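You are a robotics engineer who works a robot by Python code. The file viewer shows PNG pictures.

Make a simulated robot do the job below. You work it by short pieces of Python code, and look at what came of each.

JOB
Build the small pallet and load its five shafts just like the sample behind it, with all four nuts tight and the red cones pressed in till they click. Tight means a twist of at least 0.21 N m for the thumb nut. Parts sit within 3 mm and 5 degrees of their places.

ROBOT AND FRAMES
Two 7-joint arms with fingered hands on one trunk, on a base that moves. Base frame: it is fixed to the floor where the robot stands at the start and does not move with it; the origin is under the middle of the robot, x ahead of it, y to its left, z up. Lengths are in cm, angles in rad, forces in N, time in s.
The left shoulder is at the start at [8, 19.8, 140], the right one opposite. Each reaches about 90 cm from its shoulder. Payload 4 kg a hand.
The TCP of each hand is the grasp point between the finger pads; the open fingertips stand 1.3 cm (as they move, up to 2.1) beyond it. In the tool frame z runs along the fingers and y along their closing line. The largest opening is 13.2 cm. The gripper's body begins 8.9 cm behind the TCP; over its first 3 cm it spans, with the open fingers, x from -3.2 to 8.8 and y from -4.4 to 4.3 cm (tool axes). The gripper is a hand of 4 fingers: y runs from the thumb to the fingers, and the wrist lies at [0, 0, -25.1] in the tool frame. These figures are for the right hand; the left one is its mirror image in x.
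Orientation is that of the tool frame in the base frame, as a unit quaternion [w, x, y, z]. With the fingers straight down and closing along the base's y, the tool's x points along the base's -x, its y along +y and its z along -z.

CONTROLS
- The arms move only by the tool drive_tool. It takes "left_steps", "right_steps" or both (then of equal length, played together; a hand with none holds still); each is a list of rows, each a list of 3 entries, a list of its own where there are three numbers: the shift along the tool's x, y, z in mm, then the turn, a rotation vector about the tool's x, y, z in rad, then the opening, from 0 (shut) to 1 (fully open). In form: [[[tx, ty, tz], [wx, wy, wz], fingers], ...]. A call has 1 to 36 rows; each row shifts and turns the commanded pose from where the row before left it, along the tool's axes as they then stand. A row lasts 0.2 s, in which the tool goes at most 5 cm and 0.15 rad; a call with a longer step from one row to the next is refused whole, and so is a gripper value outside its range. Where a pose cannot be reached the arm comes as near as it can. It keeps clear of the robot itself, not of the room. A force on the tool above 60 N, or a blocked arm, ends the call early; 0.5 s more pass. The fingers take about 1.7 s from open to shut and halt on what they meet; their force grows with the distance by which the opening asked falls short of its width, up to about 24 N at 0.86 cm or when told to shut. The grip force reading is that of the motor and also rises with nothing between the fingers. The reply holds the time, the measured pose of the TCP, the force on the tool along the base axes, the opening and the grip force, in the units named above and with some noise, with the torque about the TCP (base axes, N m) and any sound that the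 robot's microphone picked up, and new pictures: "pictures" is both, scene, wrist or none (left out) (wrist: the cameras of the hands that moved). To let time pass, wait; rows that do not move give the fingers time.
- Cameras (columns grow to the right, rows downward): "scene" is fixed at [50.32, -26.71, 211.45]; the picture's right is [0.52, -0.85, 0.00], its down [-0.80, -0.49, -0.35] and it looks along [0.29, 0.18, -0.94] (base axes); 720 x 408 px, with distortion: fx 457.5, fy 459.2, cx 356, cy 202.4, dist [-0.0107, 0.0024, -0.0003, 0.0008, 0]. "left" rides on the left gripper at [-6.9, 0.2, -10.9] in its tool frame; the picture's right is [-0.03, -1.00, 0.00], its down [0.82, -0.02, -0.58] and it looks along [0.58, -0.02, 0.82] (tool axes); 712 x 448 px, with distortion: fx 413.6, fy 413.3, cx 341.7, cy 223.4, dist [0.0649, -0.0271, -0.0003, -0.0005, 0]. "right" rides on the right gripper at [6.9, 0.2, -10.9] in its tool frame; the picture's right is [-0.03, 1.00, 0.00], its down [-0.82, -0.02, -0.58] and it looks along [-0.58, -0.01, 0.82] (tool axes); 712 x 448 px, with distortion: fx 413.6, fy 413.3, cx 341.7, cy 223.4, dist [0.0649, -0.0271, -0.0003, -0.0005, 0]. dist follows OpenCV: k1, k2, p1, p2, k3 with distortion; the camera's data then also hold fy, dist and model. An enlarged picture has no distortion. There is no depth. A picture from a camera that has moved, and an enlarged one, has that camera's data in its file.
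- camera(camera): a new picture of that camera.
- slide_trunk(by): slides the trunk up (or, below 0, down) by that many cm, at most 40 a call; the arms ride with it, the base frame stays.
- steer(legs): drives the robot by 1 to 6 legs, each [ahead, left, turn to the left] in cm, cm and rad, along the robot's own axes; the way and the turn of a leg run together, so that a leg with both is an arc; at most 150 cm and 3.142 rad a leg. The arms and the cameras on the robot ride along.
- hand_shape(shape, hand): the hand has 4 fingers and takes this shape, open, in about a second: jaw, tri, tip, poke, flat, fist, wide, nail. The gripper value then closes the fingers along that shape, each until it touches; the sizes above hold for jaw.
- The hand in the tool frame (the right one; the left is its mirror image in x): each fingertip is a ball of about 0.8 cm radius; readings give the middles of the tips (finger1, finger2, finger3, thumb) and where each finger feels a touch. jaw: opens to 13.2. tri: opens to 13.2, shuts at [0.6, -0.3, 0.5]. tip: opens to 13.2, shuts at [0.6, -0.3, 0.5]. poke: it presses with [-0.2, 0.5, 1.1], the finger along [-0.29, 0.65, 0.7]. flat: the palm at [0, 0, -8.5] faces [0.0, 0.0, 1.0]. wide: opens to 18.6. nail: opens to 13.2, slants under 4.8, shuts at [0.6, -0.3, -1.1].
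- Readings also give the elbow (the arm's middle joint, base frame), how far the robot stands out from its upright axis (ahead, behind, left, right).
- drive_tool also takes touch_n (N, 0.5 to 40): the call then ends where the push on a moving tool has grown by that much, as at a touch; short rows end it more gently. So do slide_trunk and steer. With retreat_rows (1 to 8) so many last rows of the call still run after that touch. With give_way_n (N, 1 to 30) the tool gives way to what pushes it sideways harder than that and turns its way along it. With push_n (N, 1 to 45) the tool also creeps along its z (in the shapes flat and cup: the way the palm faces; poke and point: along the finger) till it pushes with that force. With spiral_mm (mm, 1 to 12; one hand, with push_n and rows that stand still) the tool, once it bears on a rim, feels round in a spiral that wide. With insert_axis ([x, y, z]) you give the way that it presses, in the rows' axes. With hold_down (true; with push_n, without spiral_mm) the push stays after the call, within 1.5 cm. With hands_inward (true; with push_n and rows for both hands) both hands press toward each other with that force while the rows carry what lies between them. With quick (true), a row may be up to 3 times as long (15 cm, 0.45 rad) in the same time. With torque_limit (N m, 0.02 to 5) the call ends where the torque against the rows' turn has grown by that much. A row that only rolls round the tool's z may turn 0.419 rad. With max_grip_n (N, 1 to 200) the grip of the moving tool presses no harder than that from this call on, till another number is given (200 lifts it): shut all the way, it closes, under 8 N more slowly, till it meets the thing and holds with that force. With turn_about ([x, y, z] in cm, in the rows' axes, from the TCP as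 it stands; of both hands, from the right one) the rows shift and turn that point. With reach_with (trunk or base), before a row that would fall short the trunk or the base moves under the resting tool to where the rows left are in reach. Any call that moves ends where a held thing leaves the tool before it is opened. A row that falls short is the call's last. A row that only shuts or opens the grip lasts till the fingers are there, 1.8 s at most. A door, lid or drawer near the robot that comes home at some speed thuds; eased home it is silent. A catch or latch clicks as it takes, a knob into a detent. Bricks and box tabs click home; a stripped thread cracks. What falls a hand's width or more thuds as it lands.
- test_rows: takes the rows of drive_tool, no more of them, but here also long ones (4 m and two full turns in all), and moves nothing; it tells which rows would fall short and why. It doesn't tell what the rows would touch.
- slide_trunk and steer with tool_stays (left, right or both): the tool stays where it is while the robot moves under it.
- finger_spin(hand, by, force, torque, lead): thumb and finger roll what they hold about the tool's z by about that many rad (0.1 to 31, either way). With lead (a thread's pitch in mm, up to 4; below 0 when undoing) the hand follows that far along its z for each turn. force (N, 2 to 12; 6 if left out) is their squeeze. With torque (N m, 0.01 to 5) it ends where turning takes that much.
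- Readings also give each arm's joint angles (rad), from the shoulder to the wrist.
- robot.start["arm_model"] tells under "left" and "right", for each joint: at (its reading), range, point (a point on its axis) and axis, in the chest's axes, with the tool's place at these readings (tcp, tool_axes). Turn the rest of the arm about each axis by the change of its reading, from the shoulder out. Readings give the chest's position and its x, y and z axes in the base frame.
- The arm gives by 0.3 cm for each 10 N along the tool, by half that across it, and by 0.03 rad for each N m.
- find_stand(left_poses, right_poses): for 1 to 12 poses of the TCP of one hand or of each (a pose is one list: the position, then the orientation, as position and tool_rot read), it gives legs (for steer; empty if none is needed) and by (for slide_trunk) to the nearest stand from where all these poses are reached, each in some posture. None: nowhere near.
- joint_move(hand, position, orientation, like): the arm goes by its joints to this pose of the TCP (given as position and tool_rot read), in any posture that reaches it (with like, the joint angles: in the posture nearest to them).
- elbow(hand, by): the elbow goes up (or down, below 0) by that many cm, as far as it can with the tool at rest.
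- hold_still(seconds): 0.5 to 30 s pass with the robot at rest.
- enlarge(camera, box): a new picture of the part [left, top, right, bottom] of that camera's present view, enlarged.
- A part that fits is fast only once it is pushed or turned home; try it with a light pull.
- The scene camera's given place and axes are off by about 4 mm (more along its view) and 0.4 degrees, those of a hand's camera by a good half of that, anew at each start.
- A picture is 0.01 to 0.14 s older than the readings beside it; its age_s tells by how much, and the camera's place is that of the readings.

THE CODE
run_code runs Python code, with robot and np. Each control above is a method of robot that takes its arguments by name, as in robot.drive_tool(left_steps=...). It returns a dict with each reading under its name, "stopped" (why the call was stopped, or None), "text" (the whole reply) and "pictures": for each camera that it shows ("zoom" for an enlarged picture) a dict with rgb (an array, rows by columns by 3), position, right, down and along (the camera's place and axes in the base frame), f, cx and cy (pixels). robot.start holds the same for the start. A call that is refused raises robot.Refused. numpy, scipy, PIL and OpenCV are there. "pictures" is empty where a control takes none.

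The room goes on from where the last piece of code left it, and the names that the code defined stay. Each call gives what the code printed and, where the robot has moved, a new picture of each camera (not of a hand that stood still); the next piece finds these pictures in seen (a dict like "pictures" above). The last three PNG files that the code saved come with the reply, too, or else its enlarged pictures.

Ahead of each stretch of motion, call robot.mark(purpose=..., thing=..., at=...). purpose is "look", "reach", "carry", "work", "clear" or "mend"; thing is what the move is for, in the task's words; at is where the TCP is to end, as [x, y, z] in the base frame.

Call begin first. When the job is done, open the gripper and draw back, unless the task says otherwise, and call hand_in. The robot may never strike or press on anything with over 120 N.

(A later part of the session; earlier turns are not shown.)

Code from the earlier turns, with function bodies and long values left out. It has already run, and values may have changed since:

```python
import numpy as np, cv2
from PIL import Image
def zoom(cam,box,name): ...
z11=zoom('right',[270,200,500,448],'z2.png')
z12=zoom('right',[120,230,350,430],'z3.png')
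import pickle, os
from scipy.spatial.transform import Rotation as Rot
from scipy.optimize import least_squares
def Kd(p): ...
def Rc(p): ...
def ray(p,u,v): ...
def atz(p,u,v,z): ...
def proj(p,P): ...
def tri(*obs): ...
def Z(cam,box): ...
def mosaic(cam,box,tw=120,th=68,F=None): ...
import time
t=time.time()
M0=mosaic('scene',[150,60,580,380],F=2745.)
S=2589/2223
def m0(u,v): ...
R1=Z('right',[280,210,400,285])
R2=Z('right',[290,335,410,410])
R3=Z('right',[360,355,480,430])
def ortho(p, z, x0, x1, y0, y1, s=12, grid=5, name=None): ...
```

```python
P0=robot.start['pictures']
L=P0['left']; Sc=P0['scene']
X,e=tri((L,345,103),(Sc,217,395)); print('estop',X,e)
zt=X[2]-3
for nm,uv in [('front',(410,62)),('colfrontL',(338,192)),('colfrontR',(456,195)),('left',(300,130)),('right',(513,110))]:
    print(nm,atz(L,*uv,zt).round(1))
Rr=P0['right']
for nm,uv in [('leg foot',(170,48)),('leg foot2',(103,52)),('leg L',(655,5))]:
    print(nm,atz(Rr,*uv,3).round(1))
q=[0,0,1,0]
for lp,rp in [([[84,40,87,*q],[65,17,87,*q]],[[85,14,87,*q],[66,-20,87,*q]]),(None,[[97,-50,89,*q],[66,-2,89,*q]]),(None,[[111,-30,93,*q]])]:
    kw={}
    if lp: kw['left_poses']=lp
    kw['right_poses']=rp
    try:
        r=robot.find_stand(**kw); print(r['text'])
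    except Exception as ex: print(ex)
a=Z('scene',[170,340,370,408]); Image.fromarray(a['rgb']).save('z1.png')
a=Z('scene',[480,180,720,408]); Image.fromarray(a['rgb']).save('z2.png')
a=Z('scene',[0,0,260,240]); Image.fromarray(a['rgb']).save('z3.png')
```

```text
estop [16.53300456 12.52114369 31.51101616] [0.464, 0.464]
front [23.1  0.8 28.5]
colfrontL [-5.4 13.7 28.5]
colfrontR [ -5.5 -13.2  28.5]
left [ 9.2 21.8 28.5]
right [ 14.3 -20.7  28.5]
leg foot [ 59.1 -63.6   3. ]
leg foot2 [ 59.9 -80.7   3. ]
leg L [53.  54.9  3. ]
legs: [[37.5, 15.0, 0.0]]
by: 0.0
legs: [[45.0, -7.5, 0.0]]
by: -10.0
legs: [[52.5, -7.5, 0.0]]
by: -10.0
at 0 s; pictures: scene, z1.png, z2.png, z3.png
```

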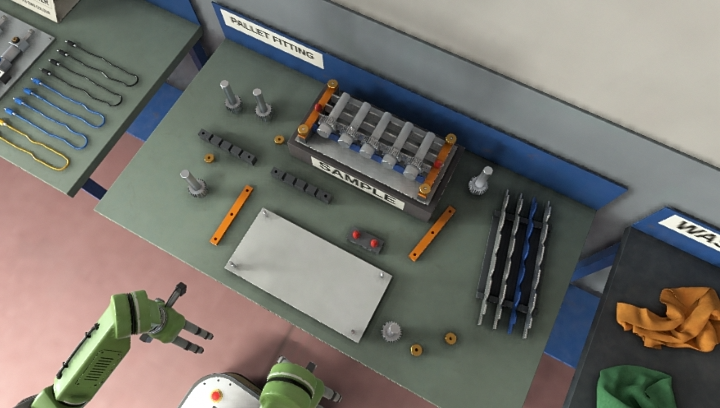

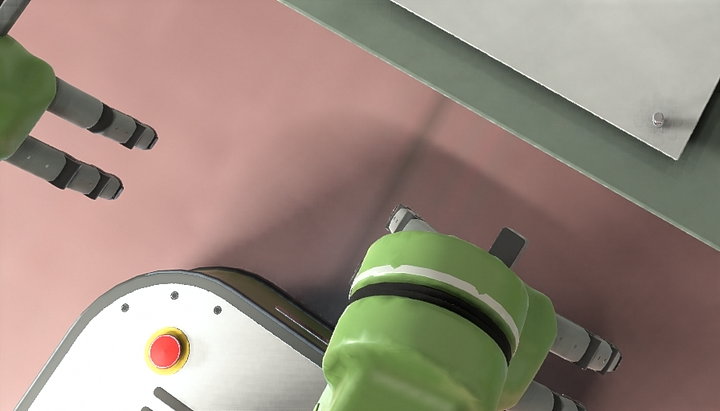

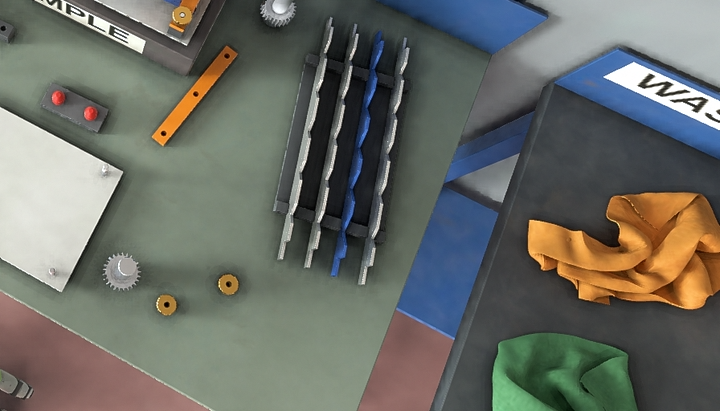

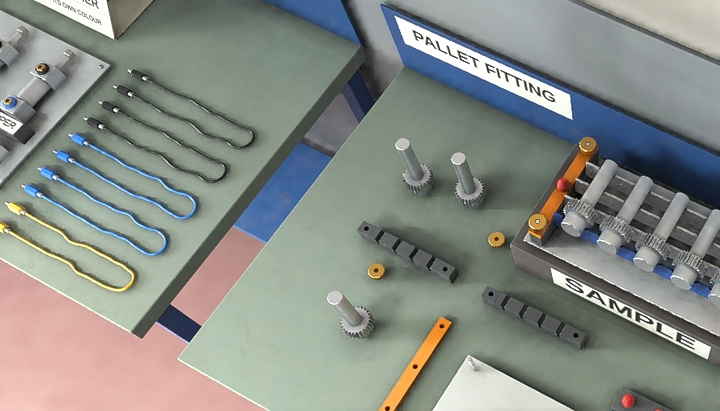

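```python
print(atz(Sc,550,355,0),atz(Sc,140,140,0))
AM=robot.start['arm_model']
def rodr(a,t):
    K=np.array([[0,-a[2],a[1]],[a[2],0,-a[0]],[-a[1],a[0],0]]); return np.eye(3)+np.sin(t)*K+(1-np.cos(t))*K@K
MOD={}
for h in ('left','right'):
    m=AM[h]; ax=np.array(m['axis']); ax/=np.linalg.norm(ax,axis=1)[:,None]
    Rt=np.array(m['tool_axes']).T; U,_,Vt=np.linalg.svd(Rt)
    MOD[h]=dict(at=np.array(m['at']),rng=np.array(m['range']),pt=np.array(m['point']),ax=ax,tcp=np.array(m['tcp']),R=U@Vt)
def fk(h,q,full=False):
    m=MOD[h]; R=np.eye(3); t=np.zeros(3); pts=[];axs=[]
    for i in range(7):
        pts.append(R@m['pt'][i]+t); axs.append(R@m['ax'][i])
        Ri=rodr(m['ax'][i],q[i]-m['at'][i]); t=R@(m['pt'][i]-Ri@m['pt'][i])+t; R=R@Ri
    p=R@m['tcp']+t; Rt=R@m['R']
    return (p,Rt,np.array(pts),np.array(axs)) if full else (p,Rt)
def ik(h,p,R,q0,it=80,marg=0.02):
    m=MOD[h]; q=np.array(q0,float); lo=m['rng'][:,0]+marg; hi=m['rng'][:,1]-marg; q=q.clip(lo,hi)
    for k in range(it):
        pp,RR,pts,axs=fk(h,q,True)
        e=np.r_[(p-pp)/20,Rot.from_matrix(R@RR.T).as_rotvec()]
        if np.linalg.norm(e)<1e-3: break
        J=np.vstack([np.cross(axs,pp-pts).T/20,axs.T])
        free=np.ones(7,bool)
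        for _ in range(3):
            Jf=J*free; dq=Jf.T@np.linalg.solve(Jf@Jf.T+0.003*np.eye(6),e)
            bad=((q>=hi-1e-6)&(dq>0))|((q<=lo+1e-6)&(dq<0))
            if not bad.any(): break
            free&=~bad
        n=np.abs(dq).max()
        if n>0.3: dq*=0.3/n
        q=(q+dq).clip(lo,hi)
    return q,np.linalg.norm(e)
def Rdown(yaw):  # fingers down; yaw = heading of the tool's x axis in base
    c,s=np.cos(yaw),np.sin(yaw); return np.array([[c,s,0],[s,-c,0],[0,0,-1.]])
print(Rdown(np.pi).round(2))
qR0=MOD['right']['at'];qL0=MOD['left']['at']
for dz in (-53,-48,-43,-38,-33):
    s=''
    for r in range(5,70,5):
        q,e=ik('right',np.array([7.83+r,-19.74,dz]),Rdown(np.pi),qR0,it=150)
        s+=f'{r}:'+('ok ' if e<2e-3 else '-- ')
        if r==35: q35=q
    print(dz,s,q35.round(2))
q,e=ik('left',np.array([7.83+35,19.74,-50]),Rdown(np.pi),qL0,it=150);print(q.round(2),e)
```

```text
[100.46497919 -95.99312679   0.        ] [ 8.75438466e+01  1.27814376e+02 -2.84217094e-14]
[[-1.  0.  0.]
 [ 0.  1.  0.]
 [ 0.  0. -1.]]
-53 5:ok 10:ok 15:ok 20:ok 25:ok 30:ok 35:ok 40:ok 45:ok 50:ok 55:ok 60:-- 65:--  [-0.   -0.27  0.6   1.46  2.34  2.24  0.77]
-48 5:ok 10:ok 15:ok 20:ok 25:ok 30:ok 35:ok 40:ok 45:ok 50:ok 55:ok 60:ok 65:--  [-0.   -0.34  0.8   1.45  2.2   2.44  0.63]
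-43 5:-- 10:ok 15:ok 20:ok 25:ok 30:ok 35:ok 40:ok 45:ok 50:ok 55:ok 60:ok 65:--  [-0.   -0.43  1.05  1.37  2.06  2.63  0.48]
-38 5:-- 10:ok 15:-- 20:ok 25:ok 30:ok 35:ok 40:ok 45:ok 50:ok 55:ok 60:ok 65:--  [-0.   -0.54  1.35  1.22  1.93  2.77  0.36]
-33 5:-- 10:-- 15:-- 20:-- 25:-- 30:-- 35:-- 40:ok 45:ok 50:ok 55:ok 60:ok 65:--  [ 0.   -0.63  1.64  1.06  1.86  2.84  0.29]
[-0.   -0.41  0.91  1.3   2.32  2.27 -2.39] 1.5010705680471904e-05
at 0 s; pictures: none, as the robot has not moved
```

```python
from scipy.ndimage import map_coordinates, gaussian_filter
from scipy.optimize import minimize
def patch(p,X,half,s,Rp=None):
    n=int(2*half*s)+1; g=(np.arange(n)-(n-1)/2)/s
    A,B=np.meshgrid(-g,-g,indexing='ij')
    D=np.stack([A.ravel(),B.ravel(),np.zeros(A.size)],1)
    if Rp is not None: D=D@Rp.T
    uv=proj(p,np.array(X)+D).astype(np.float32).reshape(n,n,2)
    return cv2.remap(p['rgb'],uv[...,0],uv[...,1],cv2.INTER_CUBIC)
def fitc(p,X,r,search=0.4,dr=0.12,sign=0,Rp=None):
    half=r*1.3+search; s=100/half; im=patch(p,X,half,s,Rp); n=im.shape[0]; c0=(n-1)/2
    f=np.sqrt(im.astype(float)+4)
    gy=np.stack([gaussian_filter(f[...,k],1.3,order=(1,0)) for k in range(3)],-1); gx=np.stack([gaussian_filter(f[...,k],1.3,order=(0,1)) for k in range(3)],-1)
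    th=np.linspace(0,2*np.pi,72,endpoint=False); cs,sn=np.cos(th),np.sin(th)
    def score(v):
        rr=v[0]+v[2]*sn; cc=v[1]+v[2]*cs
        g=np.stack([map_coordinates(gy[...,k],[rr,cc],order=1)*sn+map_coordinates(gx[...,k],[rr,cc],order=1)*cs for k in range(3)],-1)
        m=np.linalg.norm(g,axis=1)
        if sign: m=np.where(g.sum(1)*sign>0,m,0.3*m)
        return np.mean(np.sqrt(m+1e-3))
    best=(-1,None); off=np.arange(-search*s,search*s+1,2.); A,B=np.meshgrid(off+c0,off+c0,indexing='ij')
    for rad in np.linspace(r*(1-dr),r*(1+dr),7)*s:
        rr=np.rint(A[...,None]+rad*sn).astype(int).clip(0,n-1); cc=np.rint(B[...,None]+rad*cs).astype(int).clip(0,n-1)
        g=gy[rr,cc]*sn[:,None]+gx[rr,cc]*cs[:,None]; m=np.linalg.norm(g,axis=-1)
        if sign: m=np.where(g.sum(-1)*sign>0,m,0.3*m)
        sc=np.sqrt(m+1e-3).mean(-1); i=np.unravel_index(sc.argmax(),sc.shape)
        if sc[i]>best[0]: best=(sc[i],[A[i],B[i],rad])
    v0=np.array(best[1]); v=minimize(lambda v:-score(v),v0,method='Nelder-Mead',options=dict(initial_simplex=np.vstack([v0,v0+np.eye(3)]),xatol=0.03)).x
    d=np.array([-(v[0]-c0)/s,-(v[1]-c0)/s,0])
    if Rp is not None: d=Rp@d
    Xc=np.array(X)+d
    ov=im.copy()
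    for a,b in zip(sn[::3],cs[::3]): cv2.circle(ov,(int(round(v[1]+v[2]*b)),int(round(v[0]+v[2]*a))),1,(0,255,0),-1)
    return Xc,v[2]/s,cv2.resize(ov,(200,200))
def sheet(ims,labels=None,name='s.png',cols=6):
    ims=[i.copy() for i in ims]
    if labels:
        for i,l in zip(ims,labels): cv2.putText(i,l,(3,14),0,0.5,(255,255,0),1)
    while len(ims)%cols: ims.append(np.zeros_like(ims[0]))
    Image.fromarray(np.vstack([np.hstack(ims[i:i+cols]) for i in range(0,len(ims),cols)])).save(name)
OBS=[]  # (name, camtype, viewid, camdict, u, v, sigma_rad)
def nocol(p): return {k:v for k,v in p.items() if k!='rgb'}
feats={'sFR':((1049,1396),91.5,0.3),'sBR':((1203,1098),91.5,0.3),'sFL':((417,1044),91.5,0.3),'sBL':((589,773),91.5,0.3),
'cA1':((653,577),88,0.45),'cA2':((910,702),88,0.45),'cB1':((278,379),88,0.45),'cB2':((515,501),88,0.45),
'bL1':((341,922),86,0.45),'bL2':((425,795),86,0.45),'bL3':((505,674),86,0.45),'bR1':((1368,1002),86,0.45),'bR2':((1461,889),86,0.45),'bR3':((1550,780),86,0.45),
'n1':((1378,1493),86.5,1.4),'n2':((1554,1434),86.5,1.4),'n3':((308,506),86.5,1.4),'n4':((670,411),86.5,1.4),
'h1':((1263,1380),99,1.1),'h2':((1747,570),99,1.1),'h3':((183,587),99,1.1),'h4':((387,125),99,1.1),'h5':((555,167),99,1.1),
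'kR':((1161,938),88.6,0.3),'kL':((1068,892),88.6,0.3),
'SFL':((794,357),100,0.33),'SBL':((946,123),100,0.33),'SFR':((1422,663),100,0.33),'SBR':((1557,405),100,0.33)}
ims=[];SC={}
for k,(uv,z,r) in feats.items():
    X=atz(*m0(*uv),z); Xc,rr,ov=fitc(M0,X,r,search=0.15); ims.append(ov); SC[k]=Xc; print(k,Xc.round(2),round(rr,3))
sheet(ims,list(feats),cols=8)
```

```text
sFR [ 58.11 -20.93  91.5 ] 0.296
sBR [ 74.83 -19.99  91.5 ] 0.299
sFL [56.08 16.3  91.5 ] 0.321
sBL [72.8  17.26 91.5 ] 0.325
cA1 [85.07 22.26 88.  ] 0.448
cA2 [86.27  5.58 88.  ] 0.445
cB1 [83.97 48.52 88.  ] 0.446
cB2 [84.81 31.82 88.  ] 0.445
bL1 [59.54 25.81 86.  ] 0.433
bL2 [67.88 26.31 86.  ] 0.43
bL3 [76.21 26.83 86.  ] 0.432
bR1 [ 85.13 -24.71  86.  ] 0.434
bR2 [ 93.41 -25.96  86.  ] 0.43
bR3 [101.67 -27.23  86.  ] 0.431
n1 [ 63.   -37.37  86.5 ] 1.442
n2 [ 70.19 -43.68  86.5 ] 1.434
n3 [78.62 42.73 86.5 ] 1.445
n4 [94.81 28.18 86.5 ] 1.406
h1 [ 63.26 -29.52  99.  ] 1.205
h2 [112.02 -30.6   99.  ] 1.204
h3 [68.69 38.45 99.  ] 1.189
h4 [96.97 46.63 99.  ] 1.203
h5 [99.59 36.89 99.  ] 1.205
kR [ 81.72 -13.49  88.6 ] 0.351
kL [81.25 -7.87 88.6 ] 0.353
SFL [ 96.15  18.44 100.  ] 0.319
SBL [112.87  19.41 100.  ] 0.317
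SFR [ 98.2  -18.71 100.  ] 0.322
SBR [114.9  -17.77 100.  ] 0.321
at 0 s; pictures: s.png
```

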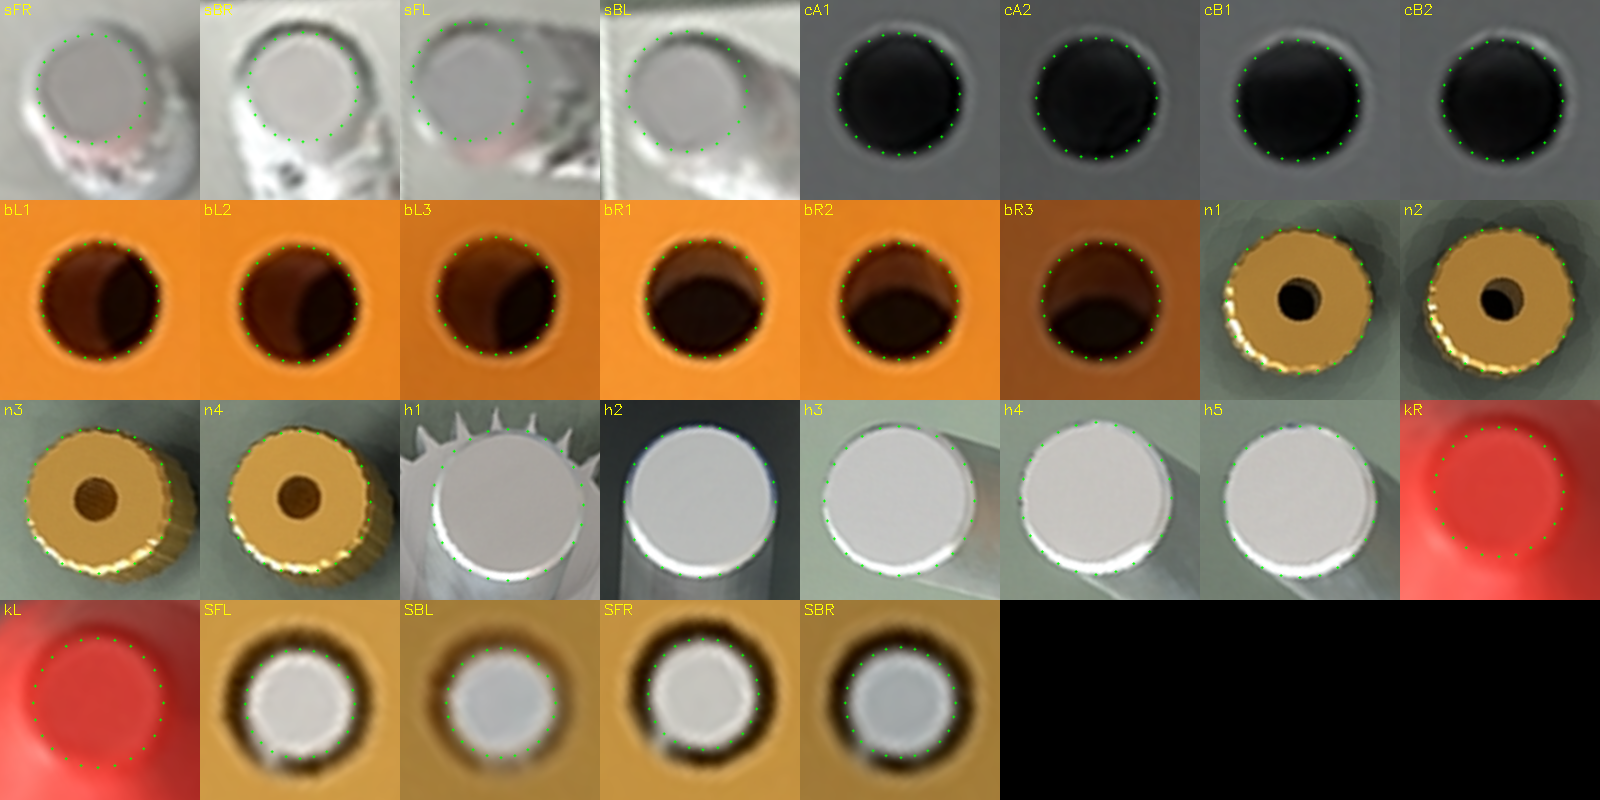

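```python
RAD={k:v[2] for k,v in feats.items()}
for k in ('n1','n2','n3','n4'): RAD[k]=0.42
for k in ('kR','kL'): RAD[k]=0.34
for k in RAD:
    if k[0]=='h': RAD[k]=1.19
    if k[0] in 'cb': RAD[k]=0.44
ims=[]
for k in ('n1','n2','n3','n4'):
    SC[k],rr,ov=fitc(M0,SC[k],0.42,search=0.1); print(k,SC[k].round(2),rr); ims.append(ov)
OBS=[]
for k in SC:
    u,v=proj(M0,SC[k])[0]; OBS.append((k,'scene','s0',nocol(M0),u,v,(0.0005 if k in('sFL',) else 0.00025)))
def zoom_at(cam,p,X,w=None):
    u,v=proj(p,X)[0]; H,W=p['rgb'].shape[:2]; w=w or (120 if cam=='scene' else 118); h=w*H/W
    x0=int(np.clip(u-w/2,0,W-w)); y0=int(np.clip(v-h/2,0,H-h-1))
    return Z(cam,[x0,y0,x0+w,y0+int(h)+1])
EST={k:v.copy() for k,v in SC.items()}
tmp=[]
for k in ['sFR','sBR','kR','kL','bR1','bR2','n1','h1']:
    X=EST[k]+[-0.1,-0.35,0]
    z=zoom_at('right',Rr,X); Xc,rr,ov=fitc(z,X,RAD[k],search=0.5); ims.append(ov); print(k,Xc.round(2),round(rr,3))
    tmp.append((k,'right','r0',nocol(z),*proj(z,Xc)[0],0.0006))
sheet(ims)
```

```text
n1 [ 63.03 -37.39  86.5 ] 0.41667194625743864
n2 [ 70.22 -43.71  86.5 ] 0.4186265728103485
n3 [78.65 42.79 86.5 ] 0.41988673359856044
n4 [94.89 28.19 86.5 ] 0.41397408936817326
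sFR [ 58.09 -21.6   91.5 ] 0.3
sBR [ 75.03 -20.61  91.5 ] 0.304
kR [ 81.7  -14.03  88.6 ] 0.372
kL [81.18 -8.39 88.6 ] 0.371
bR1 [ 84.89 -25.29  86.  ] 0.429
bR2 [ 93.19 -26.55  86.  ] 0.433
n1 [ 62.89 -38.12  86.5 ] 0.431
h1 [ 63.05 -30.11  99.  ] 1.223
at 0 s; pictures: s.png
```

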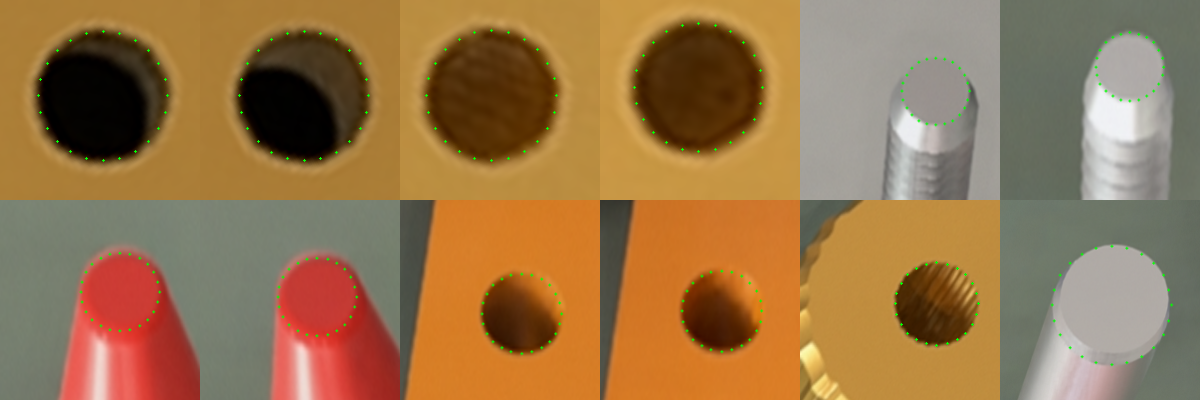

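```python
OBS=[o for o in OBS if o[0][0]!='h']; ims=[]
for k in ['h1','h2','h3','h4','h5']:
    RAD[k]=1.1
    SC[k],rr,ov=fitc(M0,SC[k],1.1,search=0.1,dr=0.02); ims.append(ov); print(k,SC[k].round(2),round(rr,3))
    OBS.append((k,'scene','s0',nocol(M0),*proj(M0,SC[k])[0],0.0005))
OBS+=tmp[:-1]
z=zoom_at('right',Rr,[63.05,-30.11,99]); Xc,rr,ov=fitc(z,[63.05,-30.11,99],1.12,search=0.2,dr=0.02); ims.append(ov); print(Xc,rr)
OBS.append(('h1','right','r0',nocol(z),*proj(z,Xc)[0],0.001))
sheet(ims)
ST=dict(robot.start)
def upd(r):
    for k,v in r.items():
        if k not in('pictures','text'): ST[k]=v
    return r
def q2R(q): q=np.array(q,float); return Rot.from_quat([q[1],q[2],q[3],q[0]]).as_matrix()
def R2q(R): q=Rot.from_matrix(R).as_quat(); return [float(q[3]),float(q[0]),float(q[1]),float(q[2])]
def cur(h): return np.array(ST[h+'_position'],float),q2R(ST[h+'_tool_rot'])
GR={'left':1.0,'right':1.0}
def plan(p0,R0,g0,keys,v=3.5,w=0.12,n=None,blend=0.35,ease=True):
    # keys: list of (p,R,g); returns sampled poses along a corner-rounded path
    P=[np.array(p0,float)];Rs=[R0];G=[g0]
    for p,R,g in keys:
        P.append(P[-1] if p is None else np.array(p,float)); Rs.append(Rs[-1] if R is None else R); G.append(G[-1] if g is None else g)
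    rv=[Rot.from_matrix(Rs[i].T@Rs[i+1]).as_rotvec() for i in range(len(P)-1)]
    d=np.array([max(np.linalg.norm(P[i+1]-P[i])/v,np.linalg.norm(rv[i])/w,abs(G[i+1]-G[i])/0.12,1e-3) for i in range(len(P)-1)])
    T=np.r_[0,np.cumsum(d)]
    def raw(t):
        i=min(max(np.searchsorted(T,t,side='right')-1,0),len(d)-1); a=(t-T[i])/d[i]
        return P[i]+a*(P[i+1]-P[i]),Rs[i]@Rot.from_rotvec(rv[i]*a).as_matrix(),G[i]+a*(G[i+1]-G[i])
    def at(t):
        p,R,g=raw(t)
        for i in range(1,len(P)-1):
            b=min(blend*min(d[i-1],d[i]),2.0)
            if abs(t-T[i])<b:
                a=(t-T[i]+b)/(2*b); p=(1-a)**2*raw(T[i]-b)[0]+2*a*(1-a)*P[i]+a*a*raw(T[i]+b)[0]
        return p,R,g
    N=n or max(1,int(np.ceil(T[-1]+(2 if ease and T[-1]>1 else 0))))
    wts=np.ones(N)
    if ease and N>=3:
        k=np.arange(N); wts=np.minimum(1,np.minimum(k+1,N-k)/3.)
    ts=np.cumsum(wts)/wts.sum()*T[-1]
    return [at(t) for t in ts]
def torows(p0,R0,poses):
    out=[];p=np.array(p0,float);R=R0
    for pp,RR,g in poses:
        out.append([[float(x) for x in R.T@(pp-p)*10],[float(x) for x in Rot.from_matrix(R.T@RR).as_rotvec()],float(np.clip(g,0,1))]); p,R=pp,RR
    return out
def mkrows(left=None,right=None,**kw):
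    ks={h:k for h,k in(('left',left),('right',right)) if k}
    N=max(len(plan(*cur(h),GR[h],k,**kw)) for h,k in ks.items()); kw=dict(kw);kw['n']=N
    return {h+'_steps':torows(*cur(h),plan(*cur(h),GR[h],k,**kw)) for h,k in ks.items()}
def test(left=None,right=None,**kw):
    rw=mkrows(left,right,**kw); N=len(list(rw.values())[0])
    if N>36: kw=dict(kw); kw['n']=36; rw=mkrows(left,right,**kw)
    print(N,'rows:',robot.test_rows(**rw)['text'])
def show(r,hs):
    print('stopped:',r['stopped'],'| t',r.get('clock'))
    for h in hs:
        p,R=cur(h); print(' ',h,p,'yaw %.4f'%np.arctan2(R[1,0],R[0,0]),'z',R[:,2].round(4),'F',ST[h+'_ft_force'],'T',ST[h+'_torque'],'gap',ST[h+'_finger_gap'],'grip',ST[h+'_grip_force'],'q',ST[h+'_joint angles'])
    known=('clock','left_','right_','trunk travel','robot x','stands out','chest ')
    for l in r['text'].split('\n'):
        if l and (not l.startswith(known) or 'touch' in l or 'mean' in l): print('  >',l)
def drive(rw,**opt):
    N=len(list(rw.values())[0]); nch=int(np.ceil(N/36)); sz=int(np.ceil(N/nch))
    for i in range(0,N,sz):
        r=upd(robot.drive_tool(**{k:v[i:i+sz] for k,v in rw.items()},**opt))
        for k,v in rw.items(): GR[k[:-6]]=v[i:i+sz][-1][2]
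        if r['stopped']: break
    show(r,[k[:-6] for k in rw]); return r
def go(left=None,right=None,opt={},**kw): return drive(mkrows(left,right,**kw),**opt)
for base in [(36,-13),(34,0)]:
    print(base)
    for h,q0,pts in [('left',qL0,[(56.1,16.2,95),(72.8,17,95),(64.5,16.6,97),(66.4,-20.6,97),(84.4,40,87),(94.9,28,86)]),('right',qR0,[(58.1,-21.3,95),(63,-37.7,86),(97,-54.3,89),(59.5,-2.2,95),(85.7,13.7,87)])]:
        for P in pts:
            q,e=ik(h,np.array(P)-[base[0],base[1],140],Rdown(np.pi if h=='right' else 0),q0 if h=='right' else np.r_[q0[:6],0.7],it=200)
            pts_=fk(h,q,True)[2]; print(h,P,'ok' if e<2e-3 else 'NO',q.round(2),pts_[2].round(0),pts_[3].round(0))
```

```text
h1 [ 63.27 -29.53  99.  ] 1.099
h2 [112.12 -30.62  99.  ] 1.116
h3 [68.76 38.51 99.  ] 1.099
h4 [97.05 46.7  99.  ] 1.102
h5 [99.67 36.96 99.  ] 1.104
[ 63.17929729 -30.16176157  99.        ] 1.1123043193711637
(36, -13)
left (56.1, 16.2, 95) ok [ 0.66 -1.12  0.92  2.04  2.28  2.33  0.05] [-4. 11. -7.] [ -4.  11. -25.]
left (72.8, 17, 95) ok [ 0.34 -0.71  1.22  1.36  2.24  2.39  0.33] [ -2.  16. -13.] [  8.  20. -26.]
left (64.5, 16.6, 97) ok [ 0.44 -1.06  1.29  1.65  2.23  2.4   0.22] [-5. 13. -8.] [  1.  17. -24.]
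left (66.4, -20.6, 97) ok [-0.88 -0.4   1.02  1.37  2.04  2.64  1.35] [  4.  25. -15.] [ 12.  15. -27.]
left (84.4, 40, 87) ok [0.69 0.4  0.55 0.56 2.57 1.83 0.31] [ 13.  24. -15.] [ 25.  34. -22.]
left (94.9, 28, 86) ok [0.39 0.64 0.3  0.46 2.63 1.69 0.66] [ 17.  24. -13.] [ 32.  30. -20.]
right (58.1, -21.3, 95) ok [-0.68 -0.78  0.61  2.16  2.04  2.65  1.14] [ -1. -27. -12.] [ -1. -27. -29.]
right (63, -37.7, 86) ok [ 0.25 -0.76  0.58  1.88  2.42  2.11  0.6 ] [ -3. -17. -12.] [ -3. -17. -29.]
right (97, -54.3, 89) ok [0.39 0.77 0.16 0.53 2.6  1.76 0.64] [ 19. -24. -12.] [ 33. -30. -19.]
right (59.5, -2.2, 95) ok [-1.1  -0.28  0.68  1.62  1.95  2.75  1.48] [  6. -24. -16.] [ 10. -15. -30.]
right (85.7, 13.7, 87) NO [-0.84  1.24 -0.27  0.22  2.77  1.36  2.04] [18. -8. -5.] [ 29.   4. -12.]
(34, 0)
left (56.1, 16.2, 95) ok [-0.25 -1.12  0.88  2.08  2.28  2.33  0.96] [-7. 23. -7.] [ -7.  24. -24.]
left (72.8, 17, 95) ok [-0.09 -0.64  1.13  1.42  2.19  2.46  0.71] [ -2.  21. -13.] [  9.  20. -27.]
left (64.5, 16.6, 97) ok [-0.14 -0.97  1.18  1.72  2.16  2.5   0.73] [-6. 22. -9.] [  1.  21. -25.]
left (66.4, -20.6, 97) ok [-1.02  0.15  0.69  1.09  2.16  2.5   1.61] [  9.  18. -17.] [ 17.   5. -25.]
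left (84.4, 40, 87) ok [0.44 0.11 0.71 0.8  2.49 1.97 0.48] [  9.  21. -17.] [ 23.  27. -26.]
left (94.9, 28, 86) ok [0.15 0.52 0.37 0.58 2.59 1.77 0.87] [ 16.  21. -15.] [ 31.  23. -22.]
right (58.1, -21.3, 95) ok [ 0.1  -1.    0.81  2.09  2.2   2.44  0.54] [ -6. -18.  -9.] [ -6. -18. -26.]
right (63, -37.7, 86) ok [ 0.7  -0.59  0.76  1.55  2.41  2.13  0.13] [  1. -14. -14.] [  6. -18. -30.]
right (97, -54.3, 89) NO [ 0.56  1.06 -0.14  0.47  2.68  1.6   0.56] [ 20. -28.  -8.] [ 33. -36. -15.]
right (59.5, -2.2, 95) ok [-0.78 -0.6   0.7   1.93  1.94  2.76  1.15] [  1. -26. -14.] [  5. -23. -30.]
right (85.7, 13.7, 87) ok [-0.65  0.71  0.01  0.8   2.56  1.85  1.64] [ 17. -13. -13.] [ 28.  -5. -23.]
at 0 s; pictures: s.png
```

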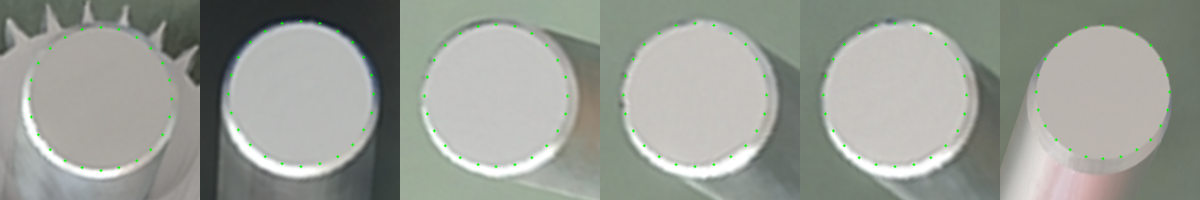

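```python
robot.mark(purpose="reach",thing="the two black combs of the pallet",at=[70,16,98.5])
r=upd(robot.steer(legs=[[34,2,0]])); print(r['text'])
```

```text
clock: 2.4
left_position: [71.61, 16.02, 98.59]
left_tool_rot: [-0.001, 0.0, 1.0, -0.001]
left_ft_force: [0.4, -0.6, -0.4]
left_torque: [0.01, 0.03, -0.01]
left_finger_gap: 13.16
left_grip_force: 0.1
left_shape: jaw
left_fingertips: [[-1.84, 7.4, 0.5], [1.8, 7.33, 0.54], [1.83, -7.4, 0.52], [-1.77, -7.4, 0.49]]
left_joint angles: [-0.204, -0.799, 1.293, 1.48, 2.077, 2.602, -2.431]
left_elbow: [42.22, 21.97, 115.31]
right_position: [76.75, -17.39, 105.27]
right_tool_rot: [-0.002, 0.0, 1.0, 0.0]
right_ft_force: [0.5, 0.0, 0.0]
right_torque: [-0.01, 0.03, -0.03]
right_finger_gap: 13.17
right_grip_force: 0.2
right_shape: jaw
right_fingertips: [[1.78, 7.42, 0.53], [-1.8, 7.43, 0.53], [-1.8, -7.36, 0.51], [1.82, -7.44, 0.52]]
right_joint angles: [-0.009, -0.695, 1.592, 1.164, 1.845, 2.862, 0.281]
right_elbow: [47.73, -17.39, 119.45]
trunk travel left (down, up): [-81.0, 3.0]
robot x, y, heading: [34.99, 1.9, 0.001]
stands out: [47.4, 27.5, 28.6, 27.7]
chest position: [35.74, 2.16, 139.89]
chest axes: [[1.0, -0.001, -0.0047], [0.001, 1.0, -0.0005], [0.0047, 0.0005, 1.0]]
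at 2 s; pictures: scene, right, left
```

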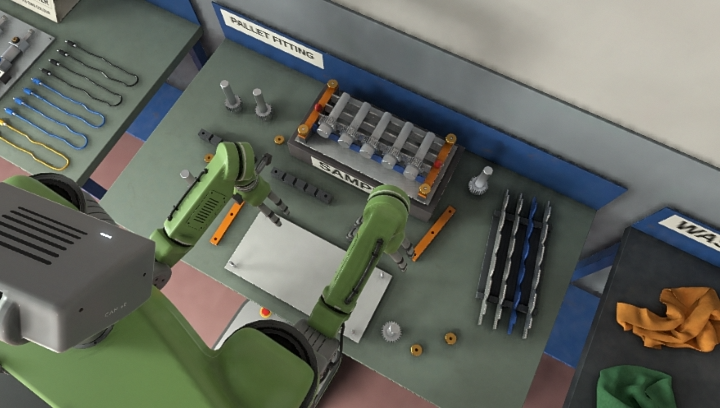

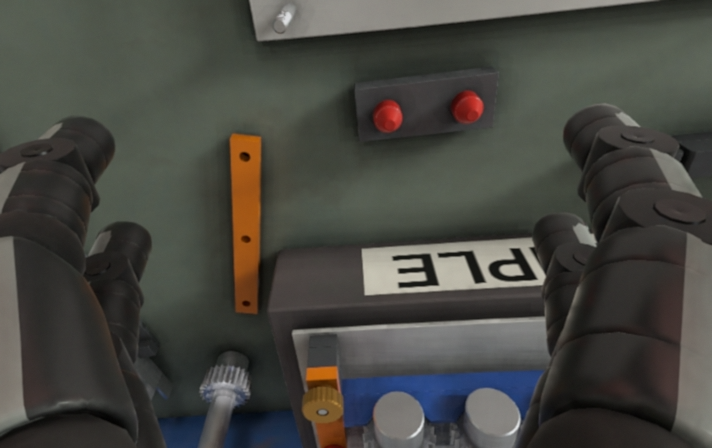

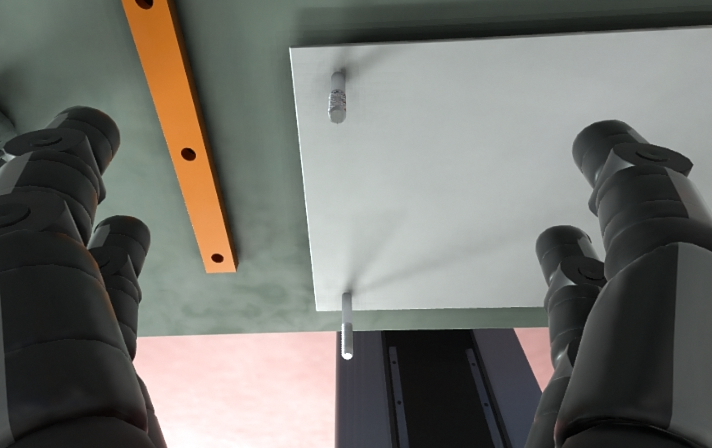

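```python
CAL={c:np.zeros(6) for c in('scene','left','right')}
def corr(p,c,x=None,xv=None):
    x=CAL[c] if x is None else x
    R=Rc(p); pos=np.array(p['position'],float)+R.T@x[:3]; R=Rot.from_rotvec(x[3:]).as_matrix()@R
    if xv is not None: pos=pos+xv[:3]; R=R@Rot.from_rotvec(xv[3:]).as_matrix().T
    o=dict(p); o.update(position=pos,right=R[0],down=R[1],along=R[2]); return o
SAMEZ=[['sFR','sBR','sFL','sBL'],['cA1','cA2','cB1','cB2'],['bL1','bL2','bL3','bR1','bR2','bR3'],['n1','n2','n3','n4'],['h1','h2','h3','h4','h5'],['kR','kL'],['SFL','SBL','SFR','SBR']]
EXTRA=[]
VIEW={}
def ba(verbose=True,vs=(0.035,0.0012)):
    names=sorted(set(o[0] for o in OBS)); views=sorted(set(o[2] for o in OBS if o[1]!='scene')); cams=['scene','left','right']
    ni={k:i for i,k in enumerate(names)}; vi={k:i for i,k in enumerate(views)}
    x0=np.r_[np.concatenate([CAL[c] for c in cams]),np.zeros(6*len(views)),np.concatenate([EST[k] for k in names])]
    a=18+6*len(views)
    pre=[]
    for k,c,vw,p,u,v,sg in OBS:
        o,r=ray(p,u,v); R=Rc(p); pre.append((o,R,R@r))
    O=np.array([q[0] for q in pre]);RR=np.array([q[1] for q in pre]);D=np.array([q[2] for q in pre]);SG=np.array([o[6] for o in OBS])
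    ci=np.array([cams.index(o[1]) for o in OBS]); vv=np.array([vi.get(o[2],-1) for o in OBS]); pi=np.array([ni[o[0]] for o in OBS])
    def res(x,split=False):
        C=x[:18].reshape(3,6); V=np.vstack([x[18:a].reshape(-1,6),np.zeros(6)]); P=x[a:].reshape(-1,3)
        pos=O+np.einsum('nji,nj->ni',RR,C[ci,:3])+V[vv,:3]
        d=Rot.from_rotvec(-V[vv,3:]).apply(P[pi]-pos); d=Rot.from_rotvec(C[ci,3:]).apply(np.einsum('nij,nj->ni',RR,d))
        dist=np.linalg.norm(d,axis=1); e=(d[:,:2]/d[:,2:]-D[:,:2]/D[:,2:])*D[:,2:]
        if split: return e*dist[:,None]
        out=[(e/SG[:,None]).ravel(),C[0]/[.4,.4,.7,.007,.007,.007],C[1]/[.25,.25,.35,.004,.004,.004],C[2]/[.25,.25,.35,.004,.004,.004],(V[:-1]/([vs[0]]*3+[vs[1]]*3)).ravel()]
        for g in SAMEZ:
            zz=np.array([P[ni[k],2] for k in g if k in ni])
            if len(zz): out.append((zz-zz.mean())/0.02)
        Pd={k:P[i] for k,i in ni.items()}
        for f in EXTRA: out.append(np.atleast_1d(f(Pd)))
        out.append((x[a:]-x0[a:])/20)
        return np.concatenate(out)
    s=least_squares(res,x0,loss='soft_l1',f_scale=2.0,x_scale='jac'); x=s.x
    cov=np.linalg.inv(s.jac.T@s.jac); sd=np.sqrt(np.diag(cov))
    for i,c in enumerate(cams): CAL[c]=x[6*i:6*i+6]; print(c,CAL[c][:3].round(3),CAL[c][3:].round(4),'sd',sd[6*i:6*i+3].round(2))
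    for k in views: VIEW[k]=x[18+6*vi[k]:24+6*vi[k]]
    for k in names: EST[k]=x[a+3*ni[k]:a+3*ni[k]+3]
    e=np.linalg.norm(res(x,True),axis=1); print('cost',round(s.cost,1),'n',len(OBS),'worst',[(OBS[i][0],OBS[i][2],round(e[i],3)) for i in np.argsort(-e)[:6]])
    if verbose:
        for k in views: print(k,VIEW[k][:3].round(3),VIEW[k][3:].round(4))
        for k in names: print(k,EST[k].round(2),sd[a+3*ni[k]:a+3*ni[k]+3].round(2))
EXTRA.append(lambda P:[(np.linalg.norm(P[a]-P[b])-np.linalg.norm(P['sFR']-P['sBR']))/0.03 for a,b in [('sFL','sBL'),('cA1','cA2'),('cB1','cB2'),('bL1','bL3'),('bR1','bR3'),('SFL','SBL'),('SFR','SBR')]])
def observe(cam,vid,keys,search=0.5,name='s.png'):
    p=upd(robot.camera(camera=cam))['pictures'][cam]; ims=[];out=[]
    for k in keys:
        z=zoom_at(cam,corr(p,cam),EST[k]); zc=corr(z,cam)
        Xc,rr,ov=fitc(zc,EST[k],RAD[k],search=search,dr=0.03 if k[0]=='h' else 0.06); ims.append(ov); print(k,Xc.round(2),(Xc-EST[k]).round(2),round(rr,3))
        out.append((k,cam,vid,nocol(z),*proj(zc,Xc)[0],0.0006 if cam!='scene' else 0.00025))
    sheet(ims,keys,name); return out
ba(False)
oL=observe('left','l1',['sFL','sBL','bL1','bL2'],search=0.7,name='s1.png')
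oR=observe('right','r1',['sBR','kR','kL','bR1','bR2','bR3','SFR'],search=0.5,name='s2.png')
print(ST['left_position'],ST['right_position'],ST['chest position'],ST['clock'])
```

```text
scene [ 0.127  0.098 -0.094] [ 0.0038 -0.0005  0.0022] sd [0.33 0.36 0.64]
left [ 0. -0.  0.] [-0. -0. -0.] sd [0.25 0.25 0.35]
right [0.066 0.008 0.007] [-0.0006 -0.0005 -0.0008] sd [0.23 0.24 0.33]
cost 0.7 n 37 worst [('h1', 's0', np.float64(0.014)), ('bR2', 'r0', np.float64(0.009)), ('sFL', 's0', np.float64(0.008)), ('bL3', 's0', np.float64(0.008)), ('bL1', 's0', np.float64(0.007)), ('sFR', 's0', np.float64(0.007))]
sFL [54.95 15.08 91.86] [-0.68 -0.53  0.  ] 0.307
sBL [71.75 16.11 91.86] [-0.53 -0.48  0.  ] 0.297
bL1 [58.43 24.7  86.04] [-0.63 -0.49  0.  ] 0.449
bL2 [66.8  25.22 86.04] [-0.58 -0.49  0.  ] 0.448
sBR [ 74.14 -20.48  91.86] [-0.25  0.03  0.  ] 0.296
kR [ 81.   -13.98  88.82] [-0.27  0.03  0.  ] 0.377
kL [80.53 -8.39 88.82] [-0.25  0.02  0.  ] 0.372
bR1 [ 84.46 -25.15  86.04] [-0.29  0.05  0.  ] 0.434
bR2 [ 92.69 -26.4   86.04] [-0.33  0.04  0.  ] 0.437
bR3 [100.92 -27.66  86.04] [-0.34  0.03  0.  ] 0.439
SFR [ 97.31 -19.11 100.02] [-0.5   0.03  0.  ] 0.302
[71.61, 16.02, 98.59] [76.75, -17.39, 105.27] [35.74, 2.16, 139.89] 2.4
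at 2 s; pictures: s1.png, s2.png
```

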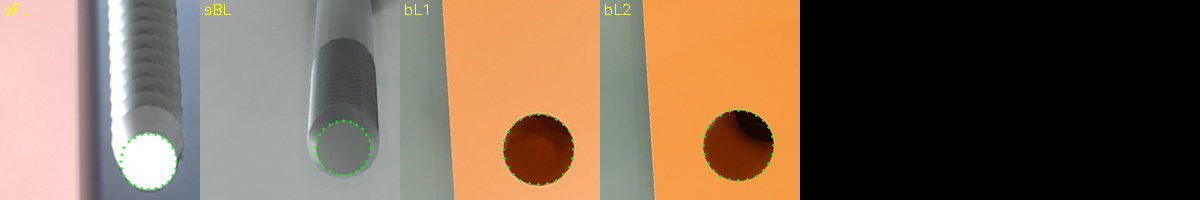

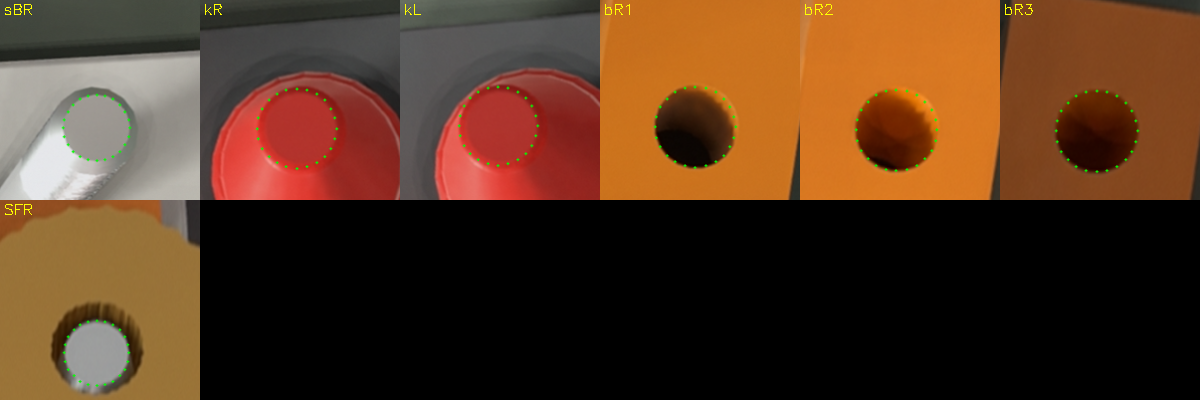

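```python
OBS+=oL+oR
ba(False)
def ang(a,b): return float(np.arctan2(b[1]-a[1],b[0]-a[0]))
def Rcam(h,head): return Rdown(head if h=='right' else head+np.pi)
def e2(a): return np.array([np.cos(a),np.sin(a),0])
def comb_grasp(h,near,far):
    a=ang(EST[far],EST[near]); c=(EST[near]+EST[far])/2-0.9*e2(a); return c,Rcam(h,a),a
cB,RB,aB=comb_grasp('left','cB1','cB2'); cA,RA,aA=comb_grasp('right','cA2','cA1')
print(cB,aB,cA,aA)
def wz(p,z): return np.array([p[0],p[1],z],float)
kl=[(wz(cB,97),RB,0.34)]; kr=[(wz(cA,97)+[-1,-6,4],Rcam('right',aA-0.3),0.45),(wz(cA,97),RA,0.34)]
test(kl,kr)
```

```text
scene [0.114 0.171 0.38 ] [ 0.0062 -0.0001  0.0029] sd [0.28 0.3  0.31]
left [-0.091 -0.034 -0.047] [-0.0012  0.0024 -0.0002] sd [0.19 0.2  0.22]
right [-0.028  0.021 -0.132] [-0.0009  0.0004  0.0013] sd [0.18 0.19 0.22]
cost 2.2 n 48 worst [('h1', 's0', np.float64(0.013)), ('sFL', 's0', np.float64(0.011)), ('kL', 'r0', np.float64(0.011)), ('sBL', 's0', np.float64(0.011)), ('bL1', 's0', np.float64(0.01)), ('bL2', 's0', np.float64(0.01))]
[83.45026377 38.21875314 88.10751475] 1.6247583294085177 [84.70538324 14.00848818 88.10771627] -1.4954392885091061
16 rows: every row is in reach
left fingertips at the last pose, as now bent (base frame): [[75.7, 39.6, 96.7], [75.9, 36.0, 96.7], [90.7, 36.8, 96.7], [90.5, 40.4, 96.7]]
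right fingertips at the last pose, as now bent (base frame): [[77.3, 11.6, 96.7], [77.0, 15.2, 96.7], [91.8, 16.3, 96.7], [92.0, 12.7, 96.7]]
at 2 s; pictures: scene
```

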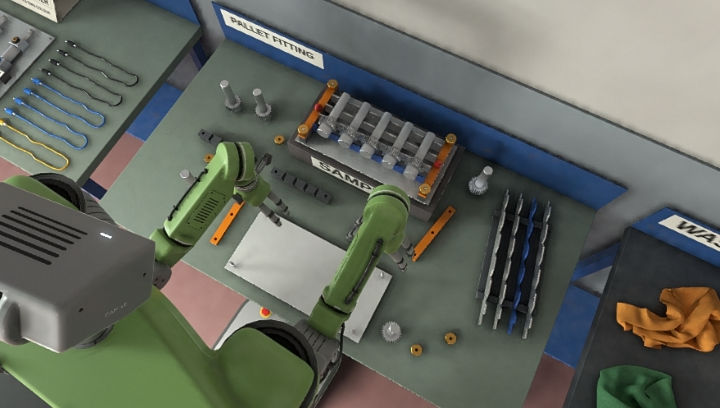

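```python
robot.mark(purpose="reach",thing="the two black combs",at=[float(x) for x in wz(cB,97)])
r=go(kl,kr)
```

```text
stopped: None | t 6.8
  left [83.51 38.17 97.46] yaw -1.5199 z [ 2.8e-03  1.0e-04 -1.0e+00] F [-0.9, -0.1, -0.3] T [-0.01, -0.03, 0.03] gap 4.45 grip 0.0 q [0.386, -0.042, 0.813, 1.206, 2.08, 2.597, -1.396]
  right [84.64 13.95 97.  ] yaw -1.4973 z [ 1.0e-04 -2.8e-03 -1.0e+00] F [0.0, -0.7, 0.0] T [0.02, 0.0, -0.01] gap 4.52 grip 0.0 q [-0.654, 0.271, 0.859, 0.634, 2.363, 2.196, -0.195]
  > left joints allow a turn about the tool's z of: [1.92, -4.538]
  > right joints allow a turn about the tool's z of: [3.316, -2.967]
at 7 s; pictures: scene, right, left
```

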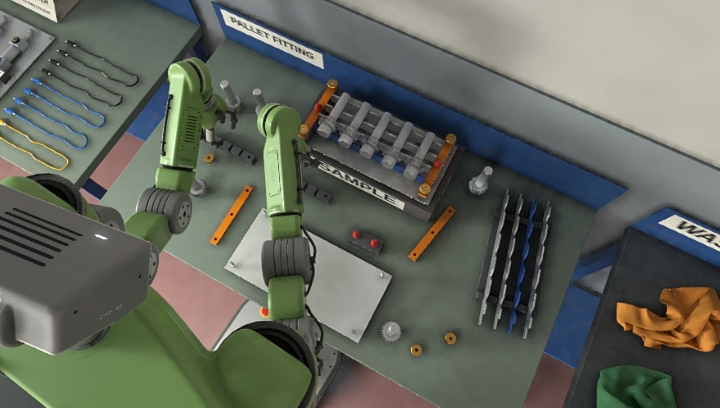

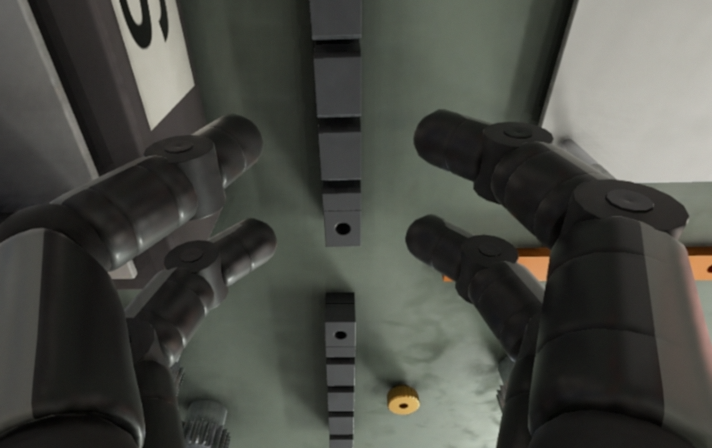

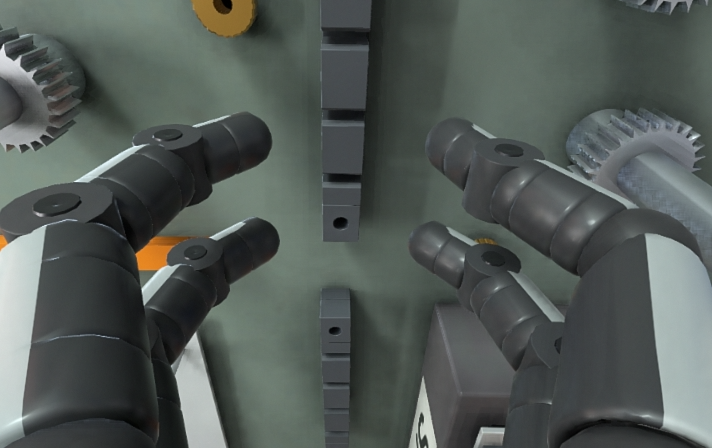

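```python
oL=observe('left','l2',['cB2','cA1','n3'],search=0.5,name='s1.png')
oR=observe('right','r2',['cA1','cB2','n3'],search=0.6,name='s2.png')
OBS+=oL+oR
ba()
```

```text
cB2 [83.73 30.99 88.11] [-0.12  0.14  0.  ] 0.429
cA1 [84.02 21.4  88.11] [-0.13  0.02  0.  ] 0.446
n3 [77.61 41.86 87.  ] [-0.    0.36  0.  ] 0.423
cA1 [84.14 21.54 88.11] [-0.01  0.16  0.  ] 0.471
cB2 [83.85 31.11 88.11] [-0.    0.27  0.  ] 0.472
n3 [77.71 41.56 87.  ] [0.1  0.06 0.  ] 0.418
scene [0.239 0.226 0.478] [0.0057 0.0021 0.004 ] sd [0.22 0.28 0.27]
left [-0.171  0.074  0.019] [-0.0025  0.0019  0.0022] sd [0.09 0.14 0.18]
right [ 0.036 -0.004 -0.125] [-0.0011 -0.0017  0.0012] sd [0.09 0.13 0.18]
cost 5.4 n 54 worst [('cA1', 's0', np.float64(0.024)), ('h1', 's0', np.float64(0.019)), ('n3', 's0', np.float64(0.018)), ('cB2', 's0', np.float64(0.014)), ('sFL', 's0', np.float64(0.014)), ('bR2', 's0', np.float64(0.014))]
l1 [ 0.014  0.017 -0.003] [ 0.0005 -0.0004 -0.0005]
l2 [ 0.014 -0.014  0.003] [-0.0002 -0.0003  0.0006]
r0 [-0.003 -0.014 -0.005] [ 0.0001  0.0004 -0.0006]
r1 [-0.011  0.002  0.003] [-0.0003 -0.0001  0.0005]
r2 [-0.014  0.012  0.003] [0.0002 0.0003 0.0002]
SBL [111.61  18.77 100.05] [0.1  0.1  0.23]
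SBR [113.84 -18.06 100.05] [0.13 0.11 0.23]
SFL [ 95.08  17.76 100.05] [0.08 0.08 0.23]
SFR [ 97.31 -19.07 100.05] [0.11 0.09 0.23]
bL1 [58.67 24.87 86.32] [0.05 0.06 0.23]
bL2 [66.93 25.39 86.31] [0.05 0.06 0.23]
bL3 [75.19 25.93 86.31] [0.05 0.06 0.23]
bR1 [ 84.29 -25.11  86.31] [0.09 0.09 0.23]
bR2 [ 92.48 -26.33  86.31] [0.11 0.09 0.23]
bR3 [100.66 -27.55  86.31] [0.12 0.1  0.23]
cA1 [84.01 21.44 88.22] [0.06 0.05 0.22]
cA2 [85.28  4.93 88.22] [0.07 0.06 0.22]
cB1 [82.78 47.47 88.22] [0.08 0.07 0.22]
cB2 [83.7  30.94 88.22] [0.06 0.05 0.22]
h1 [ 62.7  -29.94  99.28] [0.11 0.09 0.22]
h2 [111.03 -30.81  99.28] [0.15 0.13 0.23]
h3 [67.8  37.47 99.28] [0.08 0.1  0.23]
h4 [95.72 45.6  99.28] [0.12 0.12 0.23]
h5 [98.36 35.99 99.28] [0.11 0.11 0.23]
kL [80.33 -8.45 89.07] [0.07 0.07 0.23]
kR [ 80.82 -14.01  89.07] [0.08 0.07 0.23]
n1 [ 62.43 -37.79  86.9 ] [0.1  0.1  0.23]
n2 [ 69.58 -44.03  86.9 ] [0.11 0.11 0.23]
n3 [77.52 41.7  86.9 ] [0.06 0.06 0.23]
n4 [93.63 27.28 86.9 ] [0.08 0.07 0.23]
sBL [71.83 16.35 92.09] [0.04 0.05 0.22]
sBR [ 74.02 -20.48  92.09] [0.08 0.07 0.22]
sFL [55.3  15.34 92.09] [0.05 0.05 0.22]
sFR [ 57.49 -21.47  92.09] [0.07 0.08 0.22]
at 7 s; pictures: s1.png, s2.png
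```

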